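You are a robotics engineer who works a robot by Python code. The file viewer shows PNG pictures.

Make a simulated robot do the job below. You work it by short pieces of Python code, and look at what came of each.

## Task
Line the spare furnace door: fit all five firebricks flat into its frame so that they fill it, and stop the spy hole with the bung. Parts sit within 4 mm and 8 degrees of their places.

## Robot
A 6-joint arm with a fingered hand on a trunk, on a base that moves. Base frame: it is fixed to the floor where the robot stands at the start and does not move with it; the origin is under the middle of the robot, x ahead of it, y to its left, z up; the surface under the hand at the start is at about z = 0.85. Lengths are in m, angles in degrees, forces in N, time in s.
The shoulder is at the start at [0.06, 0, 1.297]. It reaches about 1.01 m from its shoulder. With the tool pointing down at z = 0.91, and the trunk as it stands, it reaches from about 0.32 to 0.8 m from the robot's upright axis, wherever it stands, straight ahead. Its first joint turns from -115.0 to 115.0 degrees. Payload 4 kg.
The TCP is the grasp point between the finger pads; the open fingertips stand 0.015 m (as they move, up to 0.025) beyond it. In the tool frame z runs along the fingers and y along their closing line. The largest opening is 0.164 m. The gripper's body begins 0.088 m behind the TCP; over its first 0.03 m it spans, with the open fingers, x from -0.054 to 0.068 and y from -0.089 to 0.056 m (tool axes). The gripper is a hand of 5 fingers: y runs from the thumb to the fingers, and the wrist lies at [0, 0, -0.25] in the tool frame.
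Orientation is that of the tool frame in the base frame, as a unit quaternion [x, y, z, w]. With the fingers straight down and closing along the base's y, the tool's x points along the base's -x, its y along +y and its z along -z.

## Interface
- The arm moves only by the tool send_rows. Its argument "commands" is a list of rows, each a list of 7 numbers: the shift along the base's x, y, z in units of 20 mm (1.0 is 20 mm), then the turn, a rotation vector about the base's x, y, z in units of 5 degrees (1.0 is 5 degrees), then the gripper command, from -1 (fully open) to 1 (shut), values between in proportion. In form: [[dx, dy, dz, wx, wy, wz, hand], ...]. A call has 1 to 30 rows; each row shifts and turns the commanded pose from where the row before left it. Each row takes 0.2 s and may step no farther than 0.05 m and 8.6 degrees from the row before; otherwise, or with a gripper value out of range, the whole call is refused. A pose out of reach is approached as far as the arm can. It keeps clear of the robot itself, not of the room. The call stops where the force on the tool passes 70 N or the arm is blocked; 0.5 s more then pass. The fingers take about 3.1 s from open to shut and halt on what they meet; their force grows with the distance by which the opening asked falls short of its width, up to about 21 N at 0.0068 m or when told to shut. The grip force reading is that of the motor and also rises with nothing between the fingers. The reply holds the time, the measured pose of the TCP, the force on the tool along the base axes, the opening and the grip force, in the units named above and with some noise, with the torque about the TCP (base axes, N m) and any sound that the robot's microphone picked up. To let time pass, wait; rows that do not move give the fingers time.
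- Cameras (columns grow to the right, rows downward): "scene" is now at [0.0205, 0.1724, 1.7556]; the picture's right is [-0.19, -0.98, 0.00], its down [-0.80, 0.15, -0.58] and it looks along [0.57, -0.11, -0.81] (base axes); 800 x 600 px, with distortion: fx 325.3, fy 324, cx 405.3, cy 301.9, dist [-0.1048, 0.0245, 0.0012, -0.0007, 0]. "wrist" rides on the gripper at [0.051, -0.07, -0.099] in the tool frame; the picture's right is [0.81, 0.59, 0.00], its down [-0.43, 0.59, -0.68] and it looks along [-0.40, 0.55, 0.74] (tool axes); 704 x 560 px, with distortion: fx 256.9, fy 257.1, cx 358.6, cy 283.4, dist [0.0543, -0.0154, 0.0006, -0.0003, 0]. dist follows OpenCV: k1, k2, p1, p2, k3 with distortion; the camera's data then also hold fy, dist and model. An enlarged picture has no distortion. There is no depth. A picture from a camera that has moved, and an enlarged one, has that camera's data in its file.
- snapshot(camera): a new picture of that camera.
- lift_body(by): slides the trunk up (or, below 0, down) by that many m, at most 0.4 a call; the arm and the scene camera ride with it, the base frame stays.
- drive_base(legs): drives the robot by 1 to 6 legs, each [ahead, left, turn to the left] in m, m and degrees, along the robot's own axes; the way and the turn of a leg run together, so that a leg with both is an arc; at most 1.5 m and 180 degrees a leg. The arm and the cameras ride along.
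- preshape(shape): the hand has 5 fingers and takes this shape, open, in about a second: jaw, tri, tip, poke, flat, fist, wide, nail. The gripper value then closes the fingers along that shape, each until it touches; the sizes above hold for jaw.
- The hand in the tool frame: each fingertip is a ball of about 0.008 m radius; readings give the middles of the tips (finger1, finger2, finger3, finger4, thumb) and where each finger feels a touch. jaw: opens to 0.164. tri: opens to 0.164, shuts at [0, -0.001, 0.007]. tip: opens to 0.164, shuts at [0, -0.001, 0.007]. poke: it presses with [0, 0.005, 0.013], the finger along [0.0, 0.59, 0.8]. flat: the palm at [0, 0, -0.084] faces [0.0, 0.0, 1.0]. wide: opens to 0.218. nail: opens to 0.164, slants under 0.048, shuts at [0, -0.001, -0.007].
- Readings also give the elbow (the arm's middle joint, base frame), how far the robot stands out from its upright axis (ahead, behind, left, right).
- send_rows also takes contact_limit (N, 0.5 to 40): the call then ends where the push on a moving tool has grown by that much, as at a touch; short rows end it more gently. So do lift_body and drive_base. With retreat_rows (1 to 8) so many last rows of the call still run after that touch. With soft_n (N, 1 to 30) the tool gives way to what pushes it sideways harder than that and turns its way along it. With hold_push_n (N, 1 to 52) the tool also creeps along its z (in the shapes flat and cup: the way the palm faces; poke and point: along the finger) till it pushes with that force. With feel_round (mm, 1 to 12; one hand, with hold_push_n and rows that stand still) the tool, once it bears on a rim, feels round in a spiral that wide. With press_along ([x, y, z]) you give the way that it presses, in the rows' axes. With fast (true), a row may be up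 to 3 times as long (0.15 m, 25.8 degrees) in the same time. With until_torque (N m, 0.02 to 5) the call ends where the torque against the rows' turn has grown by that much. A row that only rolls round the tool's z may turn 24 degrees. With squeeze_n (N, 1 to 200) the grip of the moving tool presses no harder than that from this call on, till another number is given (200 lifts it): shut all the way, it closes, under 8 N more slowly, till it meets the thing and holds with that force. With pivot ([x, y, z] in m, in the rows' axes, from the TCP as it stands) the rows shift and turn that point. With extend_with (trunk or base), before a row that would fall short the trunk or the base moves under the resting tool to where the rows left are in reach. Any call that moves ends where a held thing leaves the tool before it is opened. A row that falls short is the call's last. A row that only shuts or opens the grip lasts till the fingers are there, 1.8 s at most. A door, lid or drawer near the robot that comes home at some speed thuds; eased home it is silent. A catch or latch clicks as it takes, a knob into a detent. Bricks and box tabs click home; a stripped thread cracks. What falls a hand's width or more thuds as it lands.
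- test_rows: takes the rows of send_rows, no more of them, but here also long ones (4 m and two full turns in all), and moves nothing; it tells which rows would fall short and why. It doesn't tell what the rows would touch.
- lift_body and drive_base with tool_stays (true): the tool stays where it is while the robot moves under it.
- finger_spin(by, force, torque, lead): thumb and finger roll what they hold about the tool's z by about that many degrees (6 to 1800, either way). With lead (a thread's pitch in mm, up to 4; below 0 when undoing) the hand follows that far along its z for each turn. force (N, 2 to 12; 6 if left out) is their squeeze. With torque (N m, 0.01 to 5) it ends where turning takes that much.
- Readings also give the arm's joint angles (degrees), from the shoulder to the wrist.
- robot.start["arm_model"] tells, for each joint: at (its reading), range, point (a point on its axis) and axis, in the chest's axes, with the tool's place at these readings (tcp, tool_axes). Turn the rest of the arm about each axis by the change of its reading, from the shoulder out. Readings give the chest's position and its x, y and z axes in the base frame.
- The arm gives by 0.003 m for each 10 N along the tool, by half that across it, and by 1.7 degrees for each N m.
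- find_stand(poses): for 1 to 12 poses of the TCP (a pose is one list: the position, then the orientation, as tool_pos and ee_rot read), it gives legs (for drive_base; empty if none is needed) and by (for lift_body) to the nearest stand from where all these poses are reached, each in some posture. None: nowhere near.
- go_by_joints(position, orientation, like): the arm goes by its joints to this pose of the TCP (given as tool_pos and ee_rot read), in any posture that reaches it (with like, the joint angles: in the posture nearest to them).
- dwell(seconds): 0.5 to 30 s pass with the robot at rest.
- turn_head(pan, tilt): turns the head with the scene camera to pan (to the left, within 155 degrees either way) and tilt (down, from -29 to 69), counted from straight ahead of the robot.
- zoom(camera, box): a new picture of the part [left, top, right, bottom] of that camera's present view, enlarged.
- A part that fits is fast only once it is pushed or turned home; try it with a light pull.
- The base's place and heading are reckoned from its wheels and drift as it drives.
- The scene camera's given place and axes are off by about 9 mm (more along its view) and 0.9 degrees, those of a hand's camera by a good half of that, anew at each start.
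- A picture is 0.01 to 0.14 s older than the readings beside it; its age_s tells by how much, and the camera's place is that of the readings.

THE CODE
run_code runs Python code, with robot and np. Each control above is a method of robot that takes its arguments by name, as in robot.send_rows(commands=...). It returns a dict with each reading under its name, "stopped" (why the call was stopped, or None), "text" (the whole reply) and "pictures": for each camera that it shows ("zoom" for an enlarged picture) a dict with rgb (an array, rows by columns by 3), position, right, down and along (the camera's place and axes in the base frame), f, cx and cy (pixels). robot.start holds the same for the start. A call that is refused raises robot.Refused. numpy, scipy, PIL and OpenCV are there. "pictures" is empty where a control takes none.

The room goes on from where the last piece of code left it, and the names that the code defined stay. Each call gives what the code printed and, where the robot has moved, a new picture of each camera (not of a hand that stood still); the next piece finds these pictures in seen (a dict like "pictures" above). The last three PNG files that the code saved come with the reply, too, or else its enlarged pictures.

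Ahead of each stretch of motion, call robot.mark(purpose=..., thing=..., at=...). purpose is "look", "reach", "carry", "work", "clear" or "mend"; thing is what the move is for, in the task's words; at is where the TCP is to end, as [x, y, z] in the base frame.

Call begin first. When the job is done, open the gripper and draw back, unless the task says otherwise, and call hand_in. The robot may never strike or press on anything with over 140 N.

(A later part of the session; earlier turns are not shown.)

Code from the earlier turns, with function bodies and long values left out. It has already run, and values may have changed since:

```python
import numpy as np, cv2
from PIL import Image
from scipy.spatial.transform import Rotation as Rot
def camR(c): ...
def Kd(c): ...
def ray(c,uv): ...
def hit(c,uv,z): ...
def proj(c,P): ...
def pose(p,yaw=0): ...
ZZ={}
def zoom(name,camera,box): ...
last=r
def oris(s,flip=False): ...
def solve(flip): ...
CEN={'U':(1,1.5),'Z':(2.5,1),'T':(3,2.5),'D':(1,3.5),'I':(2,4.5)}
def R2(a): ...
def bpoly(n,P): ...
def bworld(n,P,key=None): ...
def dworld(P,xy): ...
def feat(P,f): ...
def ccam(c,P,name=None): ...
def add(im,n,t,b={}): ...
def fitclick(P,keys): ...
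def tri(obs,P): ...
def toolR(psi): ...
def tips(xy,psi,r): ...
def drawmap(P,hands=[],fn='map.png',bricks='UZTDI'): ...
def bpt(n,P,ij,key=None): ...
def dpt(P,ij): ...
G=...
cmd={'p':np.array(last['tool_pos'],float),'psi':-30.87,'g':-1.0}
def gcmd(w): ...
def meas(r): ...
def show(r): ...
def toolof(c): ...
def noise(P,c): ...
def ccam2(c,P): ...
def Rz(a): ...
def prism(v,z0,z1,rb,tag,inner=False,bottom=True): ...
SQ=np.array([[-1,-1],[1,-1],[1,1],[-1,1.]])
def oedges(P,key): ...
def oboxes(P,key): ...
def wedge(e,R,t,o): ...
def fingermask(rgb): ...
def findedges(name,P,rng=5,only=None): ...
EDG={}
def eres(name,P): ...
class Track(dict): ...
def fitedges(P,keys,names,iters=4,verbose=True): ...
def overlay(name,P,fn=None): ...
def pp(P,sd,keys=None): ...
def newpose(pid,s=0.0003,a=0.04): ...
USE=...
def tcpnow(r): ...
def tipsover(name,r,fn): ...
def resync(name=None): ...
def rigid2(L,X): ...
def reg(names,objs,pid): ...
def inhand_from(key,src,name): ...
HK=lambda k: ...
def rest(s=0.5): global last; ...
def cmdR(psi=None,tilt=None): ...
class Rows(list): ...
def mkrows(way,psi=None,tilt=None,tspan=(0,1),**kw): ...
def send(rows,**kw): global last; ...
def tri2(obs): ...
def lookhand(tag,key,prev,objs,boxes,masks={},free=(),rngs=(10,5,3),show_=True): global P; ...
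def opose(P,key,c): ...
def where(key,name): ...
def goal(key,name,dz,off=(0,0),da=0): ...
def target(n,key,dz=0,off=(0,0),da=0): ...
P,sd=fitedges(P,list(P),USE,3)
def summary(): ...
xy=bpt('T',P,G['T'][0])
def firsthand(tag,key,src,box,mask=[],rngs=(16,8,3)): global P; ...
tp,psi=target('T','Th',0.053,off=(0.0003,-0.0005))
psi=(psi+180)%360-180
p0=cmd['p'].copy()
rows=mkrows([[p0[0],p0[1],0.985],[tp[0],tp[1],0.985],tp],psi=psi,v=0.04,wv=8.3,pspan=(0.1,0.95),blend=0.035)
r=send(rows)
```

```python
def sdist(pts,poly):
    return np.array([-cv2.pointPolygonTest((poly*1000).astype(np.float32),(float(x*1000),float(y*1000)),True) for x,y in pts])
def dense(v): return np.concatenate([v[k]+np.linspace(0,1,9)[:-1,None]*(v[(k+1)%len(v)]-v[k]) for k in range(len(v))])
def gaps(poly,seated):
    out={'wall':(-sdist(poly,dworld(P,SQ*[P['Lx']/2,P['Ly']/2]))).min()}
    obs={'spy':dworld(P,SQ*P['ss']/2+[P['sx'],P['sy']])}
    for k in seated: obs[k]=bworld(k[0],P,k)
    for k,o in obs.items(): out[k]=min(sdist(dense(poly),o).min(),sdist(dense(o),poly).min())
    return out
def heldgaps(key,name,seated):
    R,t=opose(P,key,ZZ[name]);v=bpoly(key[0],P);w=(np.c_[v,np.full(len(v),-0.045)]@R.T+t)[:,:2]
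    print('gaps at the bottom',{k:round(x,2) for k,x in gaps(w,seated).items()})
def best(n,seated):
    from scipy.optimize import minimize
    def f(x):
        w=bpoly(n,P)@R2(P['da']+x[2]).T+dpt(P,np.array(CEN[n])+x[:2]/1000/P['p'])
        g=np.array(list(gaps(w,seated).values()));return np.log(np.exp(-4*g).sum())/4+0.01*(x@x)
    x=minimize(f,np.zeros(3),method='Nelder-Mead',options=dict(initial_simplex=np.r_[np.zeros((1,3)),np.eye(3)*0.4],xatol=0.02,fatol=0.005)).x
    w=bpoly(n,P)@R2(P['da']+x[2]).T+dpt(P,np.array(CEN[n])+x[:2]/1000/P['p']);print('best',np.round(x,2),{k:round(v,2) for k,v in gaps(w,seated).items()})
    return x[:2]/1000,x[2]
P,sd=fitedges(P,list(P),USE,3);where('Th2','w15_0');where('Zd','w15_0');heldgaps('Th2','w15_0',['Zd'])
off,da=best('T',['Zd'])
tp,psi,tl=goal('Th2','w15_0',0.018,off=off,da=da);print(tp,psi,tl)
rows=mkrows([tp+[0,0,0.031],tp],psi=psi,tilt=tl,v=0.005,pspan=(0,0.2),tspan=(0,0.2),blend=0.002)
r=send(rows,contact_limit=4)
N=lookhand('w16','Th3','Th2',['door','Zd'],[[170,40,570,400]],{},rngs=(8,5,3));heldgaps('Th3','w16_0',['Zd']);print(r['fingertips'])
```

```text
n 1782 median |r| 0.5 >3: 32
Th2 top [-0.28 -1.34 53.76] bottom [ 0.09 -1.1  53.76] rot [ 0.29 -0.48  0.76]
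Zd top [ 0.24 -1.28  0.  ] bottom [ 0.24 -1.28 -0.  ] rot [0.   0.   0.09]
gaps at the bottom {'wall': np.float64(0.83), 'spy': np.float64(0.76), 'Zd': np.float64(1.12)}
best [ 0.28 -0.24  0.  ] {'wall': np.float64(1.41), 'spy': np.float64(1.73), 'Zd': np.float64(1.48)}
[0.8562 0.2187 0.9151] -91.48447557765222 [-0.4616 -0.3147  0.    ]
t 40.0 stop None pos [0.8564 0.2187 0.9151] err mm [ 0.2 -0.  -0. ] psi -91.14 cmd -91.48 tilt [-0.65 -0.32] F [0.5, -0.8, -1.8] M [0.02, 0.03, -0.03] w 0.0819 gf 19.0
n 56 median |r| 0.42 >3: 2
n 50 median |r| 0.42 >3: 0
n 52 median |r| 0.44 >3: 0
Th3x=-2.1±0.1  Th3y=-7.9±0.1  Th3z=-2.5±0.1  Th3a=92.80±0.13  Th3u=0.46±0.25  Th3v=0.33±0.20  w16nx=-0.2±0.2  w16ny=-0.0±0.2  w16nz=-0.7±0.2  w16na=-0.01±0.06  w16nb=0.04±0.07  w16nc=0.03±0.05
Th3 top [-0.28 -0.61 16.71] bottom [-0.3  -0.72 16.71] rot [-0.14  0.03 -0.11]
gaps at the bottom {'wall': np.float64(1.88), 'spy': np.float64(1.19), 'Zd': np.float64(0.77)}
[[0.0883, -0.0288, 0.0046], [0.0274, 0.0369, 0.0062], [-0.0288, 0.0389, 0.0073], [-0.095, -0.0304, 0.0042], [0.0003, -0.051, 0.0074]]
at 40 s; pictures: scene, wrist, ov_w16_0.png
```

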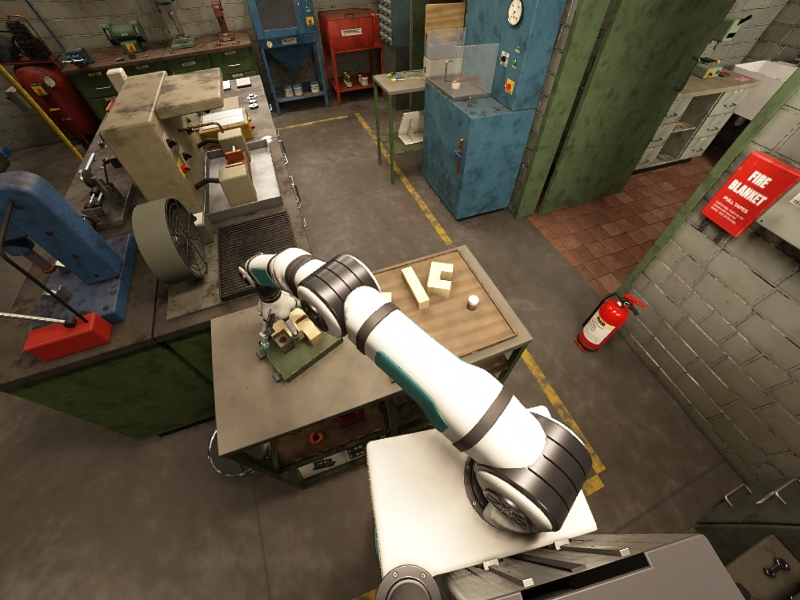

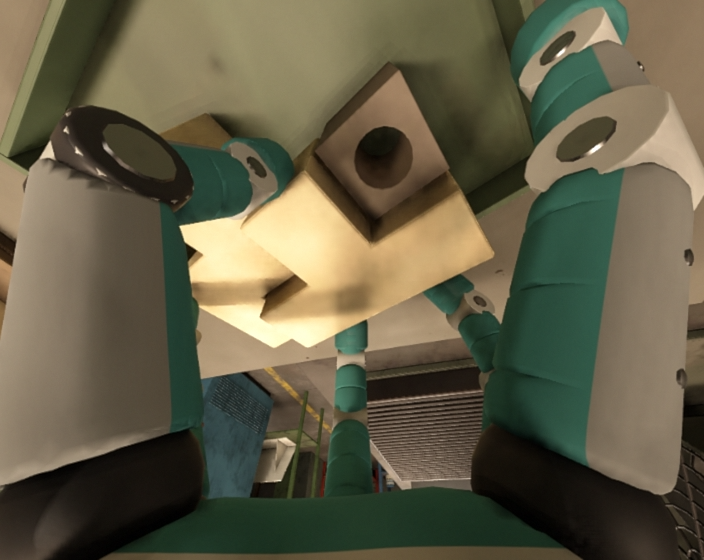

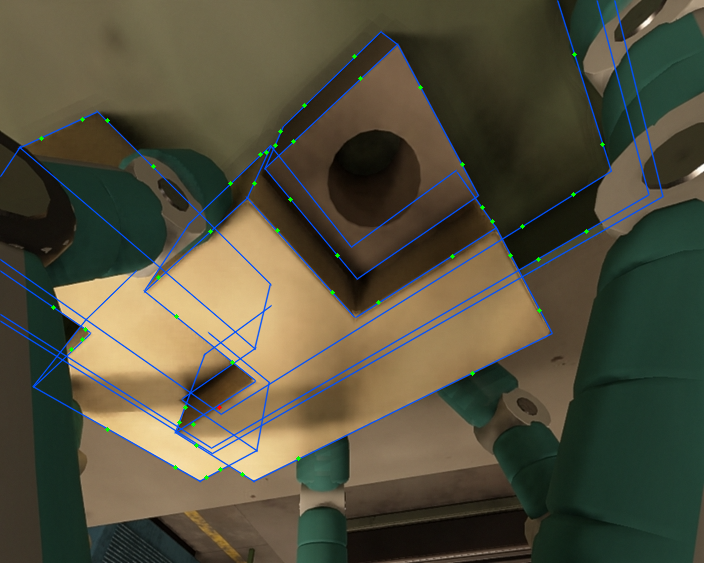

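```python
tp,psi,tl=goal('Th3','w16_0',-0.001,off=(0.0005,-0.0004),da=0)
rows=mkrows([tp],v=0.004)
r=send(rows,contact_limit=4)
N=lookhand('w17','Th4','Th3',['door','Zd'],[[170,40,570,400]],{},rngs=(8,5,3));heldgaps('Th4','w17_0',['Zd']);print(r['fingertips'])
```

```text
t 41.5 stop stopped in row 5: the force on the tool changed by as much as was asked; the commanded pose now lies on the row's line, as far along as the tool got pos [0.8553 0.2193 0.9098] err mm [-1.7  0.3 12.4] psi -90.98 cmd -91.48 tilt [-0.49 -0.81] F [0.5, 0.4, -1.6] M [-0.1, 0.04, 0.0] w 0.082 gf 18.6
touch [None, [0.0282, 0.0309, 0.0061], [-0.0286, 0.0342, 0.0072], [-0.094, -0.0297, 0.0092], [-0.0008, -0.0458, 0.0078]]
n 46 median |r| 0.41 >3: 3
n 42 median |r| 0.38 >3: 1
n 42 median |r| 0.34 >3: 0
Th4x=-2.1±0.1  Th4y=-8.1±0.1  Th4z=-2.5±0.2  Th4a=92.49±0.17  Th4u=0.51±0.24  Th4v=0.43±0.19  w17nx=0.2±0.2  w17ny=-0.3±0.2  w17nz=-1.1±0.2  w17na=-0.01±0.06  w17nb=0.04±0.07  w17nc=-0.06±0.06
Th4 top [-0.99 -0.47 10.29] bottom [-1.05 -0.74 10.29] rot [-0.34  0.07 -0.33]
gaps at the bottom {'wall': np.float64(2.4), 'spy': np.float64(0.52), 'Zd': np.float64(-0.2)}
[[0.0883, -0.0288, 0.0046], [0.0274, 0.0369, 0.0062], [-0.0288, 0.0389, 0.0073], [-0.095, -0.0301, 0.0024], [0.0003, -0.051, 0.0074]]
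at 42 s; pictures: scene, wrist, ov_w17_0.png
```

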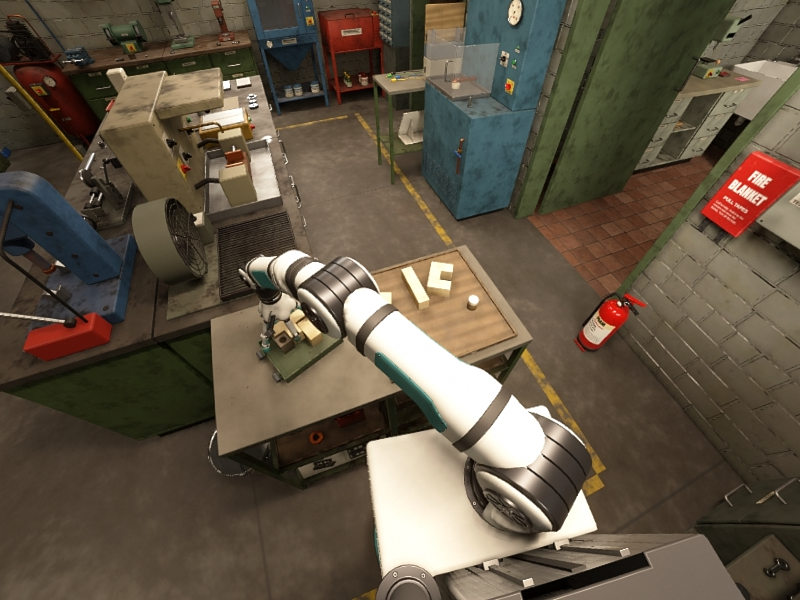

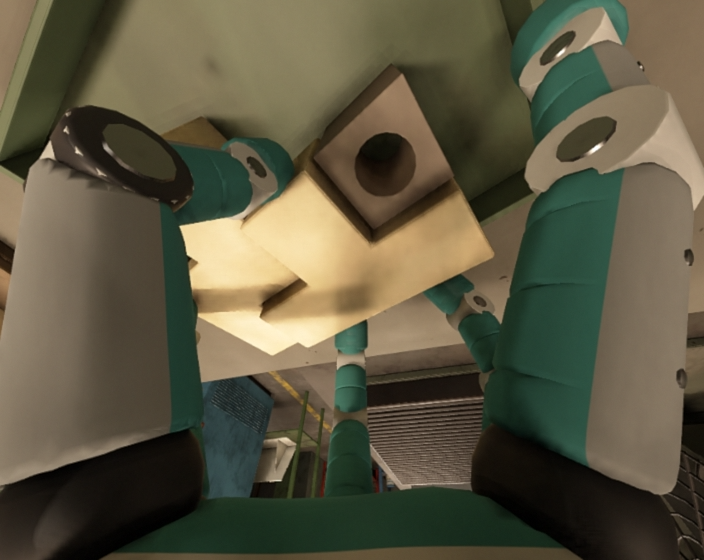

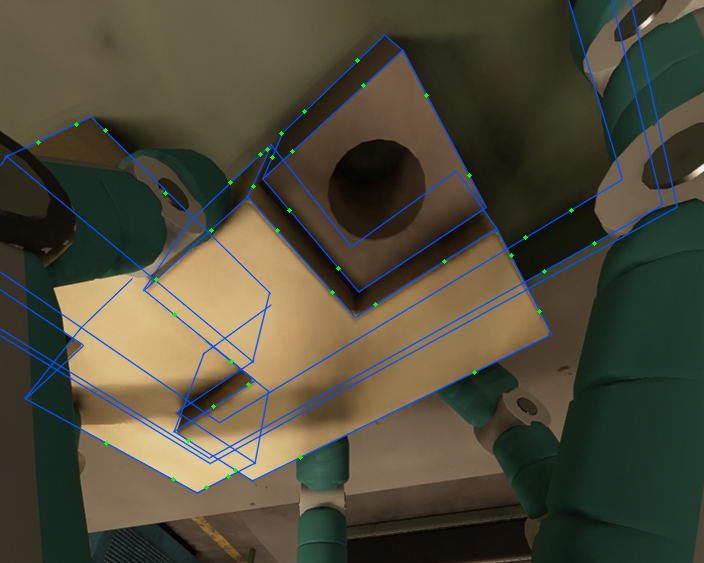

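```python
r=send(mkrows([cmd['p']+[0.0016,0.0001,0.0]],psi=cmd['psi']+0.3,n=2))
N=lookhand('w18','Th5','Th4',['door','Zd'],[[170,40,570,400]],{},rngs=(6,4,3),show_=False);heldgaps('Th5','w18_0',['Zd']);print(r['fingertips'])
overlay('w18_0',P)
```

```text
t 42.2 stop None pos [0.8581 0.2188 0.9089] err mm [ 1.2 -0.6 -0.9] psi -91.14 cmd -90.68 tilt [-0.65 -0.64] F [-1.4, -0.5, -1.3] M [-0.13, 0.07, -0.06] w 0.0819 gf 18.6
n 48 median |r| 0.35 >3: 3
n 42 median |r| 0.32 >3: 0
n 40 median |r| 0.25 >3: 0
Th5x=-2.2±0.1  Th5y=-8.2±0.1  Th5z=-2.5±0.2  Th5a=92.46±0.17  Th5u=0.58±0.25  Th5v=0.46±0.20  w18nx=-1.0±0.2  w18ny=-0.4±0.2  w18nz=-0.5±0.2  w18na=0.01±0.06  w18nb=0.05±0.07  w18nc=-0.07±0.06
Th5 top [ 0.08 -0.68 10.53] bottom [ 0.06 -0.87 10.53] rot [-0.24  0.02 -0.47]
gaps at the bottom {'wall': np.float64(1.16), 'spy': np.float64(1.68), 'Zd': np.float64(0.77)}
[[0.0883, -0.0288, 0.0046], [0.0278, 0.0373, 0.0062], [-0.0288, 0.0389, 0.0073], [-0.0941, -0.0317, 0.0026], [0.0003, -0.051, 0.0074]]
at 42 s; pictures: scene, wrist, ov_w18_0.png
```

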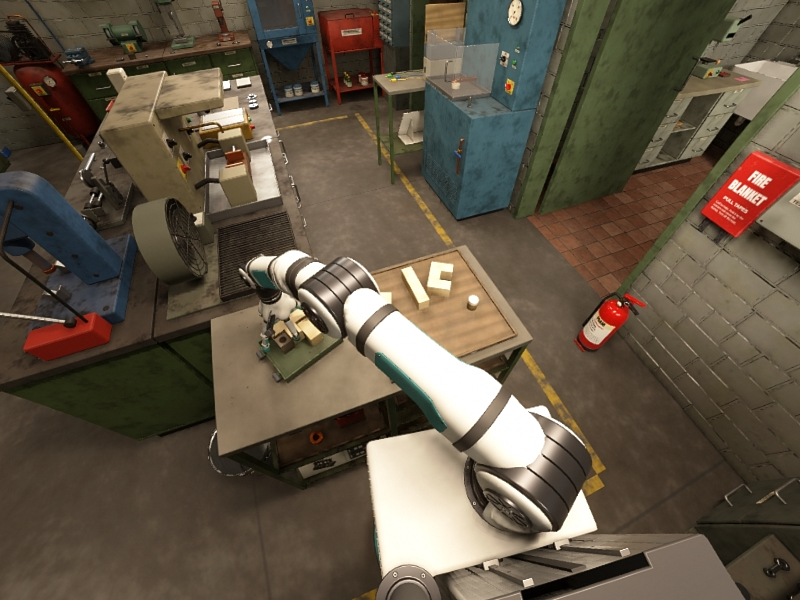

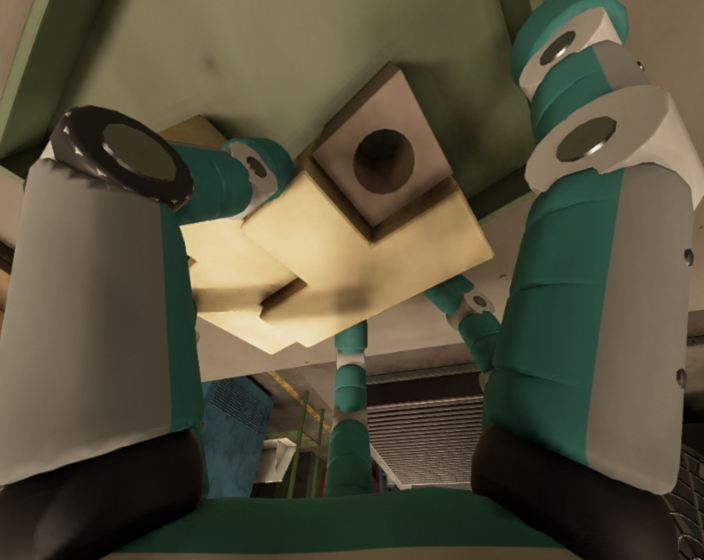

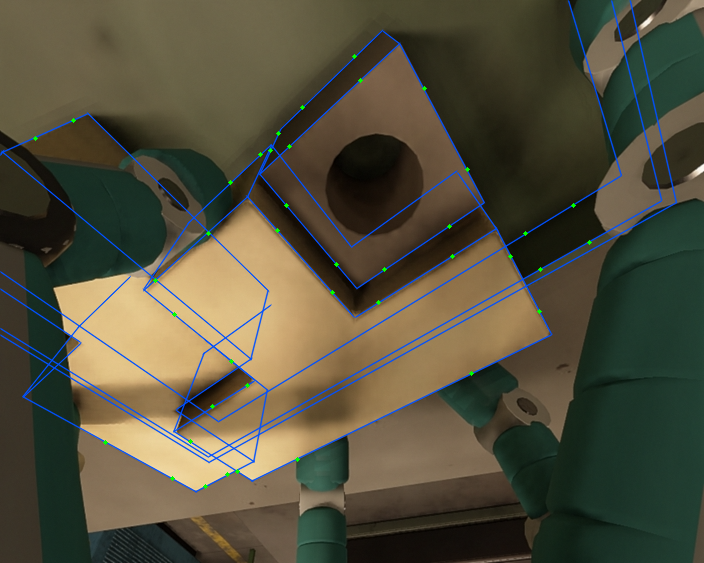

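```python
robot.mark(purpose='clear',thing='T-shaped firebrick',at=[float(cmd['p'][0]),float(cmd['p'][1]),0.97])
R_,t_=opose(P,'Th5',ZZ['w18_0']);P['Tdx'],P['Tdy']=t_[:2];P['Tda']=np.degrees(np.arctan2(R_[1,0],R_[0,0]))
r=send([[0,0,0,0,0,0,gcmd(0.104)]]);print(r['fingertips'],r.get('touch'))
def lookseat(tag,objs,boxes,free,rngs=(6,4,3),cam='wrist',masks={}):
    global P
    names=[]
    for k,b in enumerate(boxes):
        n=f'{tag}_{k}';zoom(n,cam,b);names.append(n);ZZ[n]['mask']=masks.get(k,[])
    reg(names,objs,tag);keys=[tag+'n'+a for a in 'xyzabc']+[f+a for f in free for a in 'xya']
    for rng in rngs:
        for n in names: EDG[n]=findedges(n,P,rng)
        P,s_=fitedges(P,keys,names,4,verbose=False)
    for f in free:
        if f[1:2]=='d': where(f,names[0])
    for n in names[:3]: overlay(n,P)
    return names
lookseat('w19',['door','Zd','Td'],[[170,40,570,400]],['Td'])
```

```text
t 43.6 stop None pos [0.8583 0.2189 0.9089] err mm [ 1.4 -0.5 -0.9] psi -91.14 cmd -90.68 tilt [-0.49 -0.48] F [1.0, -0.7, -0.9] M [0.02, -0.02, 0.03] w 0.1031 gf 0.1
[[0.1099, -0.0363, -0.0083], [0.0346, 0.0481, 0.0069], [-0.0343, 0.0482, 0.008], [-0.111, -0.0359, -0.0103], [0.0008, -0.0604, 0.0073]] None
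Td top [-0.14  0.36  0.  ] bottom [-0.14  0.36 -0.  ] rot [0.   0.   0.26]
at 44 s; pictures: scene, wrist, ov_w19_0.png
```

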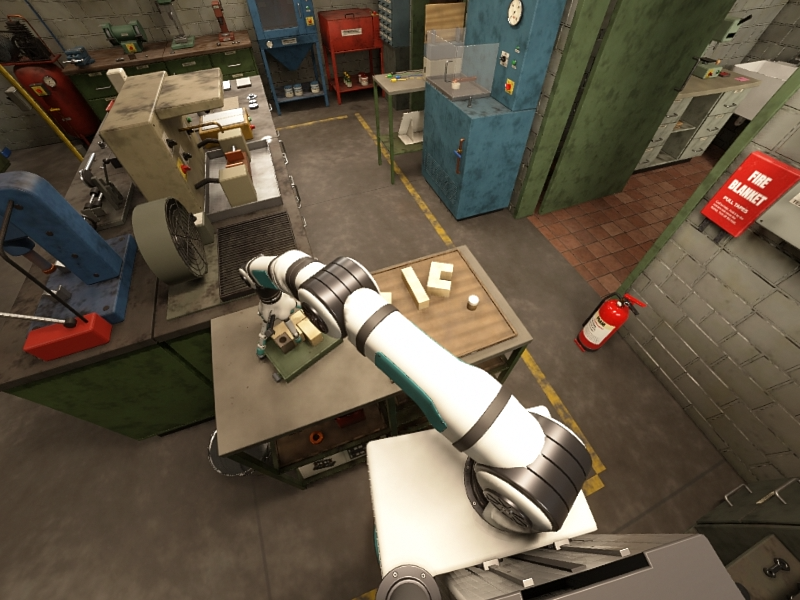

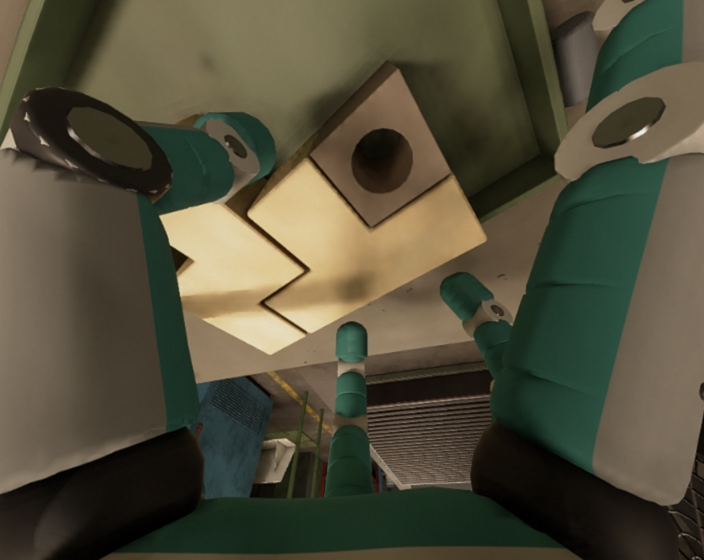

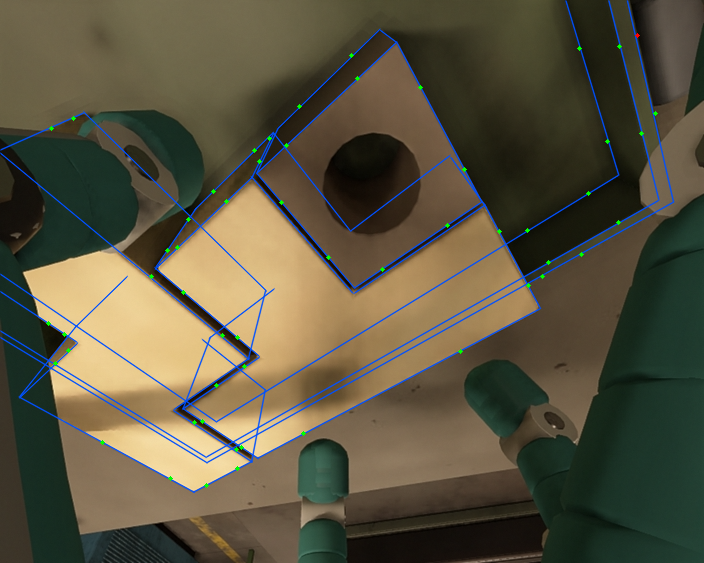

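```python
G['U']=((1.11,1.5),180,0.065)
xy=bpt('U',P,G['U'][0]);psi=P['Ua']+270-720;print(xy,psi)
p0=cmd['p'].copy()
rows=mkrows([[p0[0],p0[1],0.975],[xy[0],xy[1],0.975],[xy[0],xy[1],0.927]],psi=psi,tilt=[0,0,0],w=0.114,v=0.045,wv=8.3,pspan=(0.1,0.97),gspan=(0.2,0.8),tspan=(0.15,0.7),blend=0.03)
print(len(rows),robot.test_rows(commands=list(rows))['text'].split('\n')[0])
robot.mark(purpose='reach',thing='U-shaped firebrick',at=[float(xy[0]),float(xy[1]),0.902])
r=send(rows);print(r['joint angles'],r['fingertips'])
zoom('w20_0','wrist',[170,40,570,400]);zoom('s20_door','scene',[245,290,365,385]);zoom('s20_T','scene',[370,240,500,340])
OB=['door','Zd','Td','U','D','I']
reg(['w20_0'],OB,'w20');reg(['s20_door'],OB,'s20')
overlay('w20_0',P);overlay('s20_door',P);Image.fromarray(ZZ['s20_T']['rgb']).save('s20.png')
```

```text
[ 0.6881 -0.2882] -232.38929141239197
23 every row is in reach
t 48.6 stop None pos [ 0.6881 -0.2883  0.9255] err mm [ 0.  -0.1 -1.5] psi -232.62 cmd -232.39 tilt [ 0.15 -0.2 ] F [0.2, -0.5, 0.0] M [0.01, -0.01, -0.04] w 0.1138 gf 0.0
[7.7, 66.1, 0.0, 63.2, -0.1, 50.3, 104.0] [[0.1133, -0.0363, -0.0106], [0.0382, 0.0516, 0.0068], [-0.0376, 0.0514, 0.0071], [-0.1072, -0.0357, -0.0069], [-0.0001, -0.0653, 0.0074]]
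at 49 s; pictures: scene, wrist, ov_w20_0.png, ov_s20_door.png, s20.png
```

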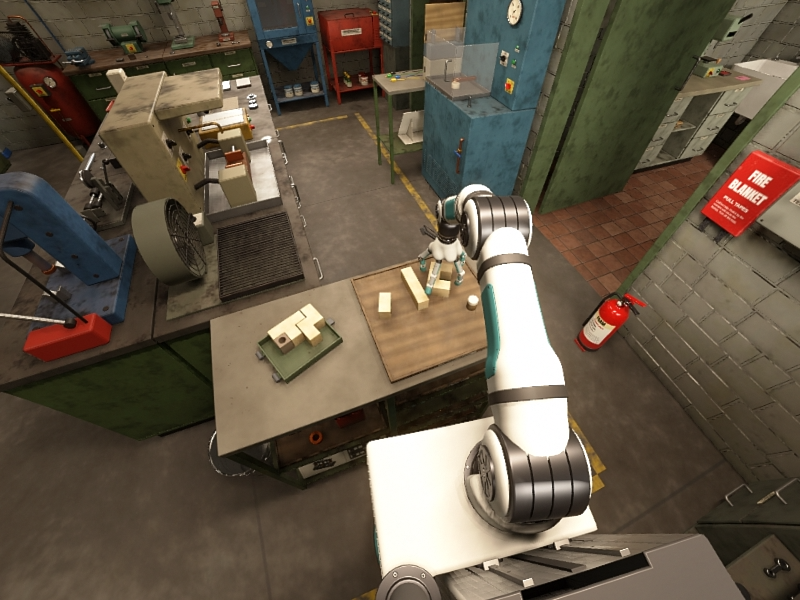

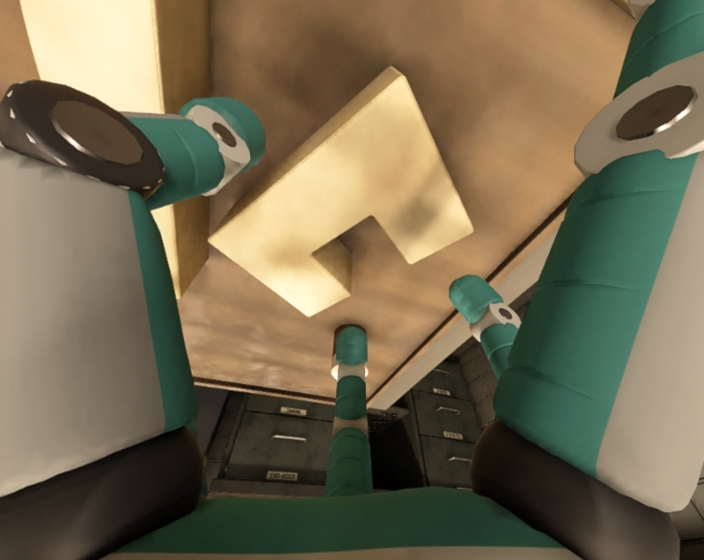

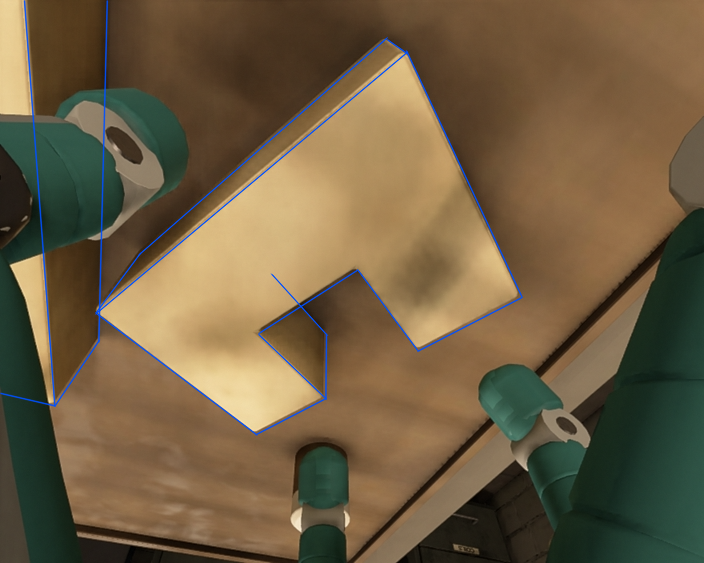

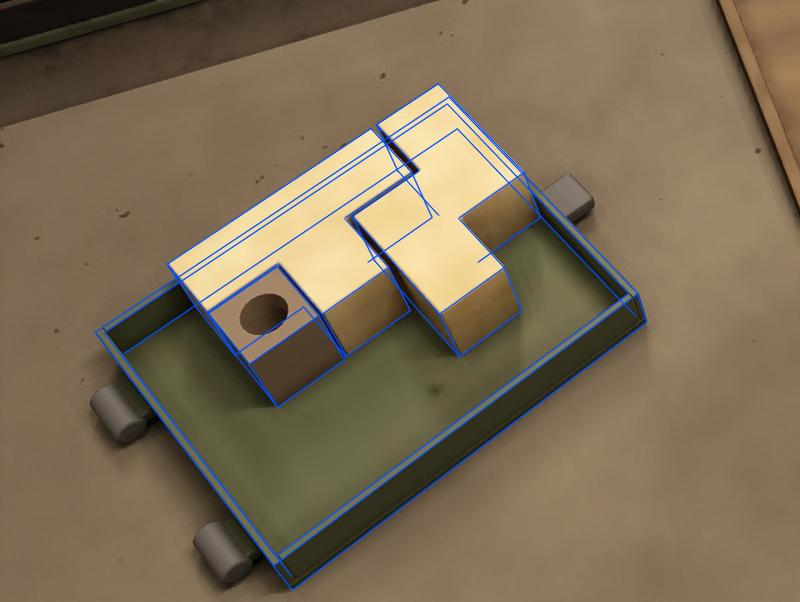

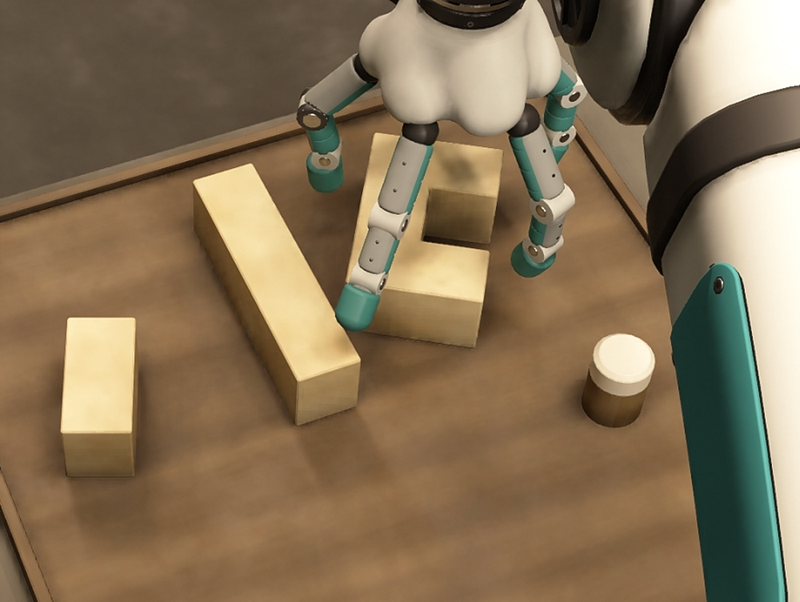

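```python
for n in ('w20_0','s20_door'): EDG[n]=findedges(n,P,5)
P,sd=fitedges(P,list(P),USE,3)
for n in ('w20_0','s20_door'): EDG[n]=findedges(n,P,3)
P,sd=fitedges(P,list(P),USE,2);summary();where('Zd','w20_0');where('Td','w20_0')
xy=bpt('U',P,G['U'][0]);print(xy)
r=send(mkrows([[xy[0],xy[1],0.915],[xy[0],xy[1],0.904]],v=0.008,blend=0.004),contact_limit=8)
if not r['stopped']:
    r=send([[0,0,0,0,0,0,gcmd(0.074)]])
    print(r['fingertips'],r.get('touch'))
    firsthand('w21','Uh','U',[170,40,540,380])
```

```text
n 2080 median |r| 0.47 >3: 38
n 2090 median |r| 0.49 >3: 38
p=40.0±0.0  g=0.7±0.0  H=43.9±0.1  zt=860.2±0.7  z0=850.3±0.7  zf=856.0±0.7  zr=879.7±0.7  zs=901.2±0.7  Lx=162.0±0.2  Ly=202.5±0.2  tw=3.4±0.0  dx=810.2±0.4  dy=214.9±0.4  da=1.78±0.07  sx=20.0±0.1  sy=40.1±0.1  ss=38.5±0.1  Ux=691.7±0.3  Uy=-285.2±0.3  Ua=217.56±0.08  Zx=465.3±0.5  Zy=-267.3±0.5  Za=56.28±0.08  Tx=569.4±0.3  Ty=-121.6±0.4  Ta=143.39±0.08  Dx=730.0±0.3  Dy=-68.6±0.3  Da=-41.49±0.12  Ix=721.8±0.3  Iy=-191.3±0.3  Ia=-20.08±0.08  ox=-3.3±0.7  oy=-0.6±0.9  oa=-0.82±0.07  wtx=3.0±0.4  wrx=-0.07±0.03  wty=2.9±0.6  wry=0.66±0.06  wtz=7.4±0.6  wrz=-0.26±0.06  stx=-1.9±1.1  srx=0.84±0.04  sty=-5.9±0.8  sry=0.01±0.06  stz=4.7±1.4  srz=0.12±0.06  Z1x=481.4±0.4  Z1y=-224.3±0.5  Z1a=53.60±0.09  Zdx=832.4±0.4  Zdy=154.2±0.4  Zda=1.90±0.09  zd=900.8±0.7  Tdx=850.1±0.4  Tdy=216.5±0.4  Tda=2.07±0.13
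w0 [0.3 0.5 0.4] [ 0.09 -0.07 -0.02] | w1 [-1.3 -1.6  0.7] [ 0.11 -0.1   0.03] | w2 [-0.4  0.   1. ] [ 0.03 -0.01  0.  ] | w3 [ 0.4  2.4 -0.3] [-0.02  0.09 -0.26] | w4 [ 0.2 -0.3 -0.2] [ 0.05 -0.09  0.14] | w7 [ 0.4 -0.2  0.9] [-0.1   0.01  0.  ] | w8 [0.4 0.2 0.5] [ 0.01 -0.01 -0.04] | w9 [-0.3 -0.  -0.6] [-0.01  0.05 -0.01] | w10 [ 0.2 -0.3 -0.6] [-0.02  0.01 -0.02] | w11 [-0.2  0.6 -0.4] [ 0.01  0.04 -0.02] | w13 [ 0.5 -0.9 -0. ] [-0.07 -0.04  0.09] | w12 [-0.1  0.3 -0.5] [0.05 0.06 0.  ] | w15 [0.2 0.  0.8] [ 0.01 -0.05  0.1 ] | w16 [-0.1  0.2 -0.5] [0.01 0.02 0.06] | w17 [ 0.3 -0.  -1. ] [ 0.01  0.02 -0.03] | w18 [-0.8 -0.2 -0.3] [ 0.03  0.03 -0.04] | w19 [ 0.1 -0.4 -1.2] [-0.07  0.01 -0.04] | w20 [-0.  -0.2  1.1] [-0.01 -0.03  0.09] | 
Zd top [ 0.38 -1.36  0.  ] bottom [ 0.38 -1.36 -0.  ] rot [0.   0.   0.12]
Td top [-0.05  0.34  0.  ] bottom [-0.05  0.34 -0.  ] rot [0.   0.   0.29]
[ 0.6882 -0.2879]
t 50.3 stop None pos [ 0.6901 -0.2882  0.904 ] err mm [ 1.9 -0.3  0. ] psi -232.62 cmd -232.39 tilt [ 0.15 -0.2 ] F [0.6, -0.4, 0.1] M [0.0, 0.03, -0.02] w 0.1139 gf 0.0
t 52.0 stop None pos [ 0.6899 -0.2877  0.904 ] err mm [1.7 0.2 0. ] psi -232.57 cmd -232.39 tilt [ 0. -0.] F [-0.4, 1.3, -0.2] M [0.26, 0.11, 0.03] w 0.0813 gf 21.2
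[[0.1016, -0.0328, -0.0008], [0.0259, 0.0388, 0.0064], [-0.0256, 0.0394, 0.0054], [-0.1062, -0.0348, -0.0061], [0.0003, -0.0502, 0.0055]] [None, [0.0259, 0.0336, 0.0063], [-0.026, 0.0344, 0.0064], [-0.1072, -0.0349, 0.0001], [0.0002, -0.0446, 0.0059]]
Uhx=-1.6±0.1  Uhy=-6.5±0.1  Uhz=-0.3±0.1  Uha=89.88±0.10  Uhu=-0.00±0.17  Uhv=-0.43±0.14
13 2.3
at 52 s; pictures: scene, wrist, ov_w21_0.png
```

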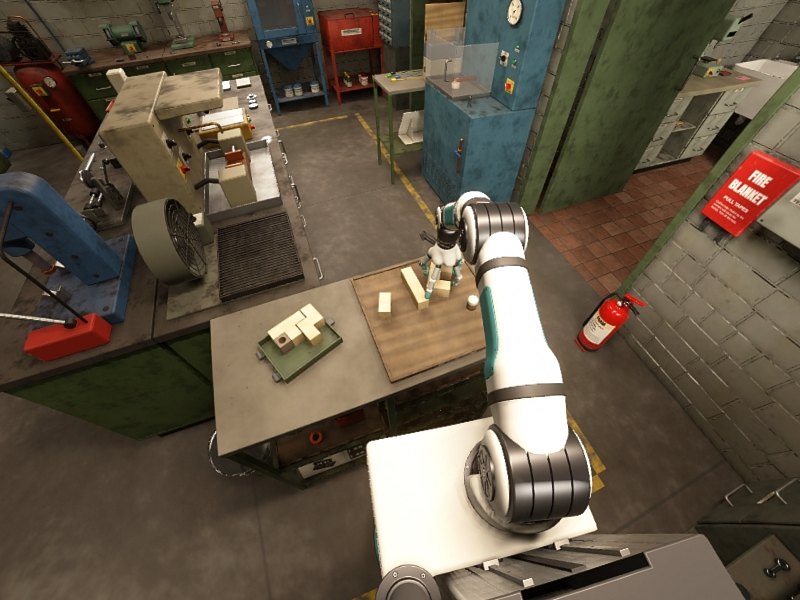

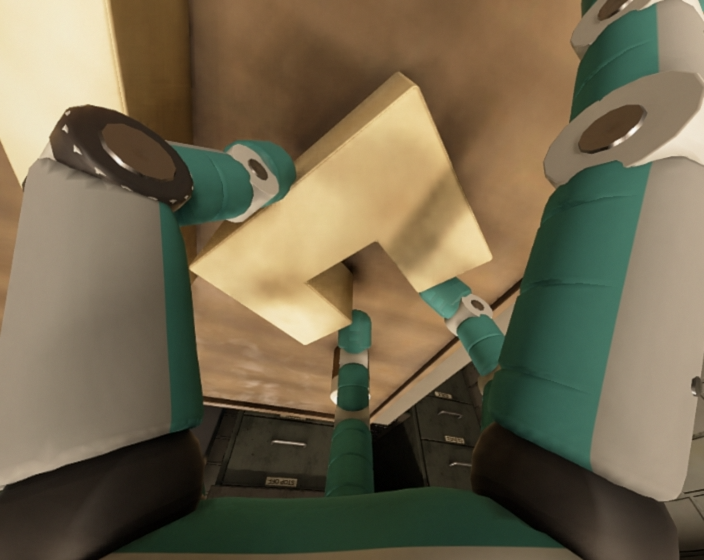

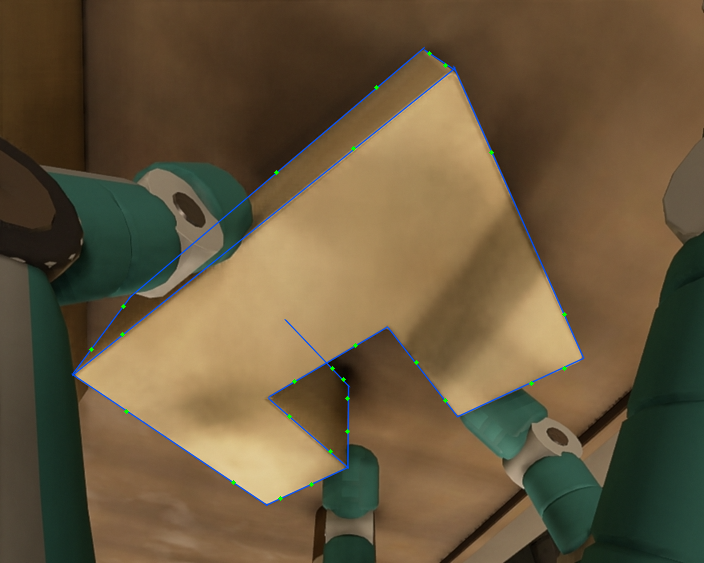

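```python
off,da=best('U',['Zd','Td'])
tp,psi=target('U','Uh',0.053,off=off,da=da);psi=(psi+180)%360-180;print(tp,psi)
robot.mark(purpose='carry',thing='U-shaped firebrick',at=[float(tp[0]),float(tp[1]),float(tp[2]-0.038)])
r=send(mkrows([cmd['p']+[0,0,0.02]],v=0.01));print(r['fingertips'],r.get('touch'))
zoom('w22_0','wrist',[170,40,540,380]);ZZ['w22_0']['objs']=['Uh'];ZZ['w22_0']['pid']=None
for rng in (8,4):
    EDG['w22_0']=findedges('w22_0',P,rng);P,s_=fitedges(P,HK('Uh'),['w22_0'],4,verbose=False)
pp(P,s_);overlay('w22_0',P)
```

```text
best [-0.59 -0.98 -0.  ] {'wall': np.float64(0.93), 'spy': np.float64(3.21), 'Zd': np.float64(0.91), 'Td': np.float64(1.87)}
[0.7773 0.1746 0.9534] -88.10029360832954
t 53.2 stop None pos [ 0.6896 -0.2866  0.9245] err mm [1.4 1.3 0.5] psi -232.62 cmd -232.39 tilt [ 0.1  -0.31] F [-0.8, -0.2, -2.8] M [-0.04, 0.05, 0.02] w 0.0813 gf 21.0
[[0.089, -0.0288, 0.0051], [0.0255, 0.0379, 0.0058], [-0.026, 0.038, 0.0066], [-0.0977, -0.0318, 0.0012], [0.0003, -0.0502, 0.0055]] [None, [0.0256, 0.0331, 0.0068], [-0.0262, 0.0327, 0.0064], None, [0.0004, -0.0455, 0.0055]]
Uhx=-1.5±0.1  Uhy=-7.3±0.1  Uhz=-0.2±0.1  Uha=89.94±0.09  Uhu=0.22±0.18  Uhv=-0.70±0.14
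at 53 s; pictures: scene, wrist, ov_w22_0.png
```

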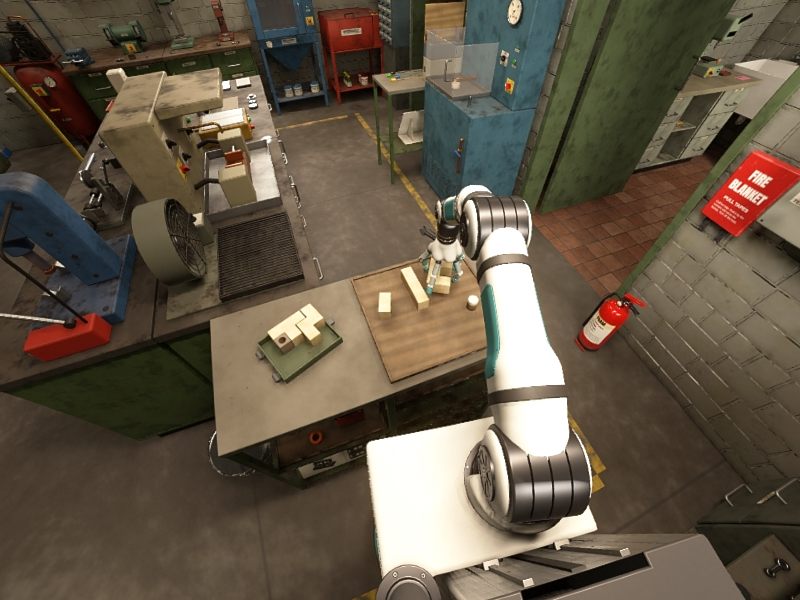

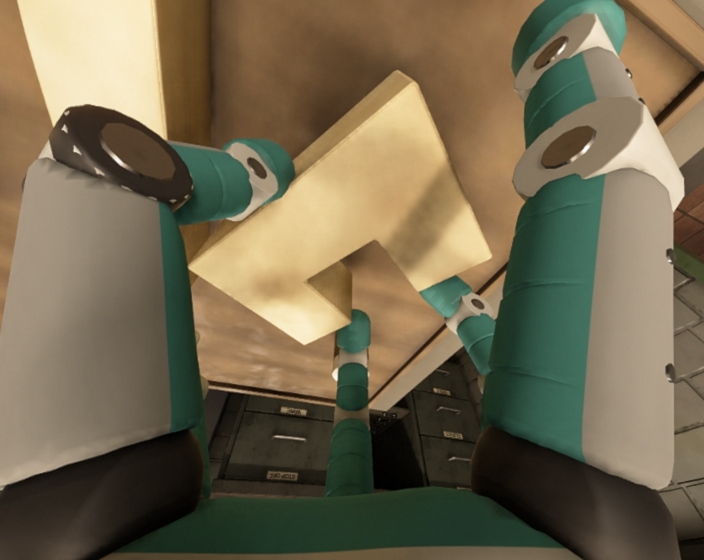

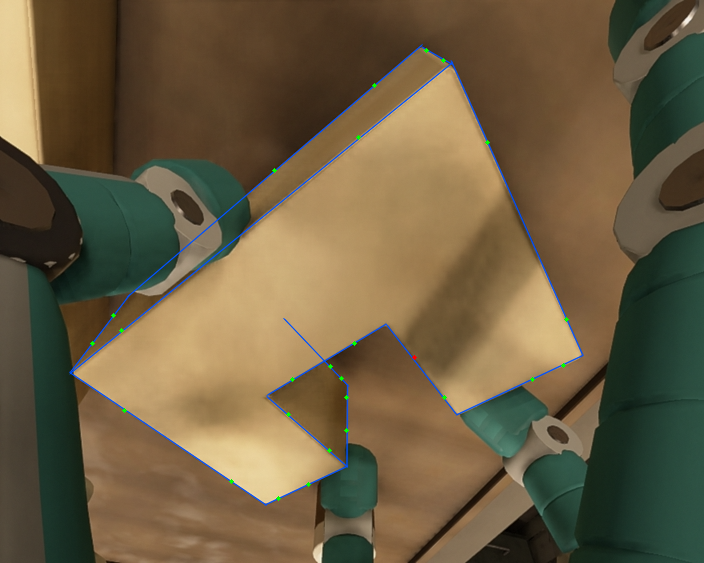

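```python
tp,psi=target('U','Uh',0.052,off=off+[0,-0.0002],da=da);psi=(psi+180)%360-180
tp[:2]+=toolR(psi).as_matrix()[:2,:2]@[0,0.0008]   # it creeps toward the thumb on the way
p0=cmd['p'].copy()
rows=mkrows([[p0[0],p0[1],0.985],[tp[0],tp[1],0.985],tp],psi=psi,v=0.035,wv=8.2,pspan=(0.09,0.96),blend=0.028)
print(len(rows),robot.test_rows(commands=list(rows))['text'].split('\n')[0])
r=send(rows);print(r['fingertips'])
SEAT=['Zd','Td']
N=lookhand('w23','Uh2','Uh',['door']+SEAT,[[150,10,570,400]],{},rngs=(8,5,3));heldgaps('Uh2','w23_0',SEAT)
zoom('s23_door','scene',[245,290,365,385]);Image.fromarray(ZZ['s23_door']['rgb']).save('s23.png')
```

```text
24 every row is in reach
t 58.4 stop None pos [0.779  0.1747 0.9509] err mm [ 0.1  0.4 -1.7] psi -88.22 cmd -88.17 tilt [-0.09  0.57] F [-0.2, -0.4, -2.7] M [0.04, -0.04, 0.01] w 0.0814 gf 21.0
[[0.089, -0.0288, 0.0051], [0.0266, 0.0369, 0.0065], [-0.0269, 0.0367, 0.007], [-0.0977, -0.0318, 0.0012], [-0.0003, -0.051, 0.0071]]
n 48 median |r| 0.6 >3: 8
n 48 median |r| 0.52 >3: 5
n 48 median |r| 0.42 >3: 2
Uh2x=-1.6±0.1  Uh2y=-8.4±0.1  Uh2z=-0.0±0.2  Uh2a=90.02±0.11  Uh2u=0.47±0.20  Uh2v=-0.12±0.18  w23nx=-1.0±0.2  w23ny=-0.5±0.3  w23nz=-0.7±0.2  w23na=-0.03±0.08  w23nb=0.07±0.08  w23nc=-0.02±0.07
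Uh2 top [ 0.44 -2.85 50.05] bottom [ 0.72 -2.46 50.06] rot [ 0.5  -0.35  0.18]
gaps at the bottom {'wall': np.float64(-0.66), 'spy': np.float64(3.96), 'Zd': np.float64(0.46), 'Td': np.float64(0.76)}
at 58 s; pictures: scene, wrist, ov_w23_0.png, s23.png
```

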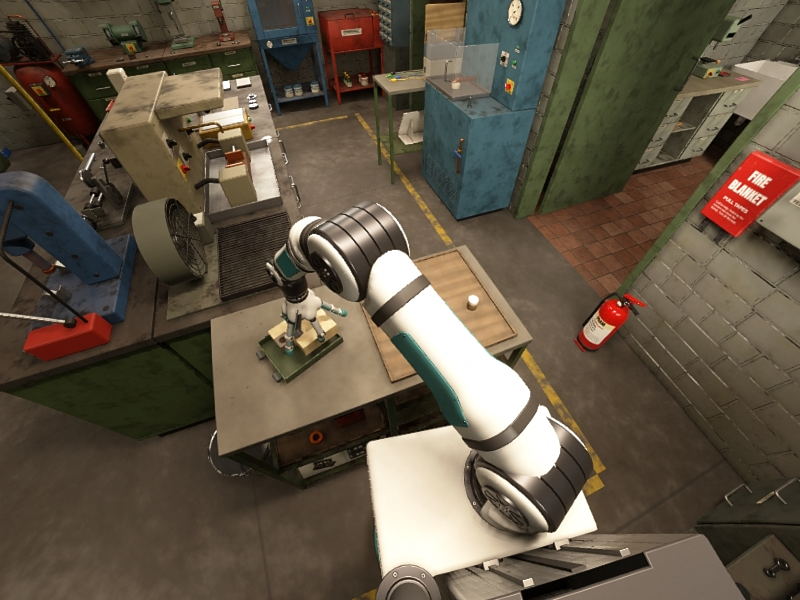

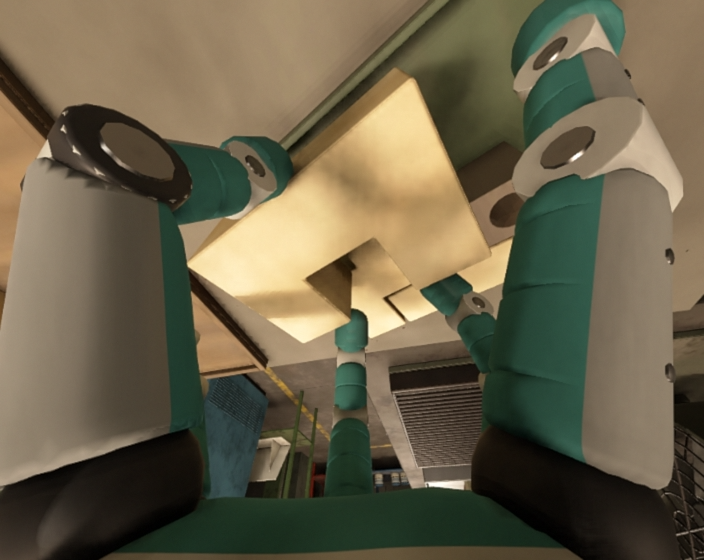

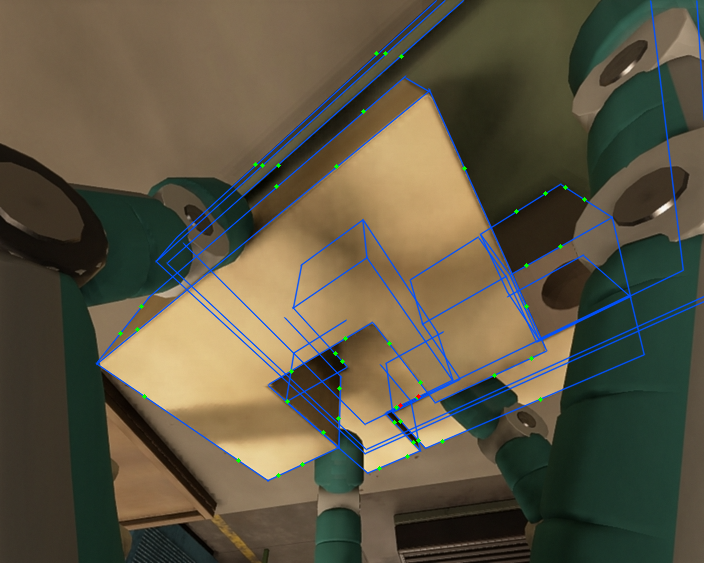

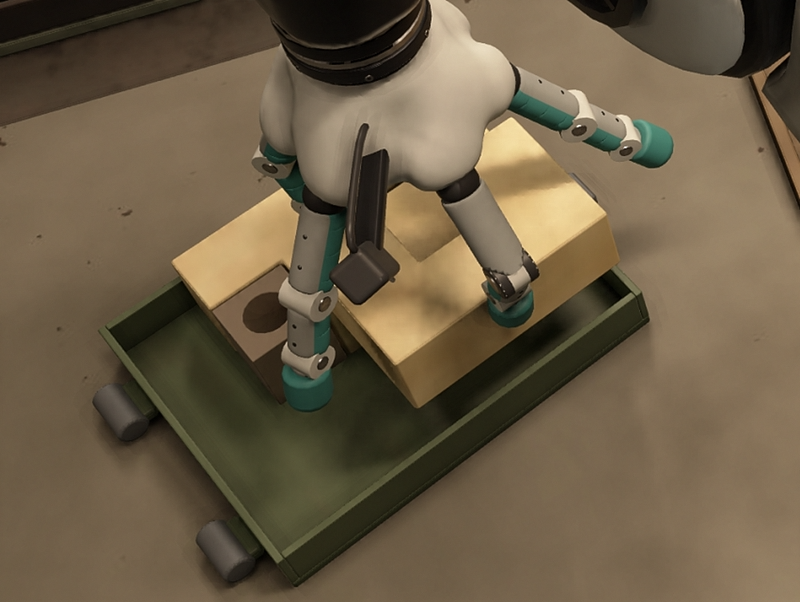

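```python
_op2=opose
def opose(P,key,c):
    if key[1:2]=='h' and 'handref' in c: c=ZZ[c['handref']]
    return _op2(P,key,c)
def handmask(name,r):
    """rough outline of hand and fingers in a scene picture"""
    c=ccam2(ZZ[name],P);Rt=Rot.from_quat(r['ee_rot']).as_matrix();tt=np.array(r['tool_pos']);out=[]
    sph=np.random.RandomState(0).randn(80,3);sph/=np.linalg.norm(sph,axis=1,keepdims=True)
    def hull(items):
        X=np.concatenate([np.array(p)+q*sph for p,q in items])@Rt.T+tt;out.append(cv2.convexHull(proj(c,X).astype(np.float32))[:,0].round().astype(int).tolist())
    for t in np.array(r['fingertips']):
        rr=np.hypot(*t[:2]);u=np.r_[t[:2]/rr,0];base=u*0.042+[0,0,-0.092];d=t-base;L=np.linalg.norm(d);n_=np.array([d[2]*u[0],d[2]*u[1],-(d@u)])/L
        b=np.sqrt(max(0.108**2-L**2,0))*0.42
        k1=base+d*0.52+n_*b;k2=base+d*0.82+n_*b*0.62
        hull([(base,0.015),(k1,0.016)]);hull([(k1,0.016),(k2,0.015)]);hull([(k2,0.015),(t,0.013)])
    hull([((0,0,-0.115),0.058),((0,0,-0.17),0.05),((0,0,-0.27),0.06)]);hull([((0.055,-0.076,-0.11),0.02),((0.02,-0.03,-0.14),0.018)])
    return out
def addscene(tag,key,wname,objs,extra=[],box=[245,290,365,385]):
    global P
    n=tag+'_door';zoom(n,'scene',box);reg([n],objs+[key],tag);ZZ[n]['handref']=wname;ZZ[n]['mask']=handmask(n,last)+extra
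    wt=ZZ[wname]['pid'];names=[k for k in USE if ZZ[k].get('pid')==wt]+[n]
    keys=HK(key)+[t+'n'+a for a in 'xyzabc' for t in (tag,wt)]
    for rng in (5,3):
        EDG[n]=findedges(n,P,rng);P,s_=fitedges(P,keys,names,4,verbose=False)
    where(key,wname);overlay(n,P)
addscene('s23','Uh2','w23_0',['door']+SEAT);heldgaps('Uh2','w23_0',SEAT)
```

```text
Uh2 top [ 0.24 -2.7  49.87] bottom [ 0.67 -2.29 49.88] rot [ 0.53 -0.55  0.18]
gaps at the bottom {'wall': np.float64(-0.49), 'spy': np.float64(3.8), 'Zd': np.float64(0.63), 'Td': np.float64(0.81)}
at 58 s; pictures: ov_s23_door.png
```

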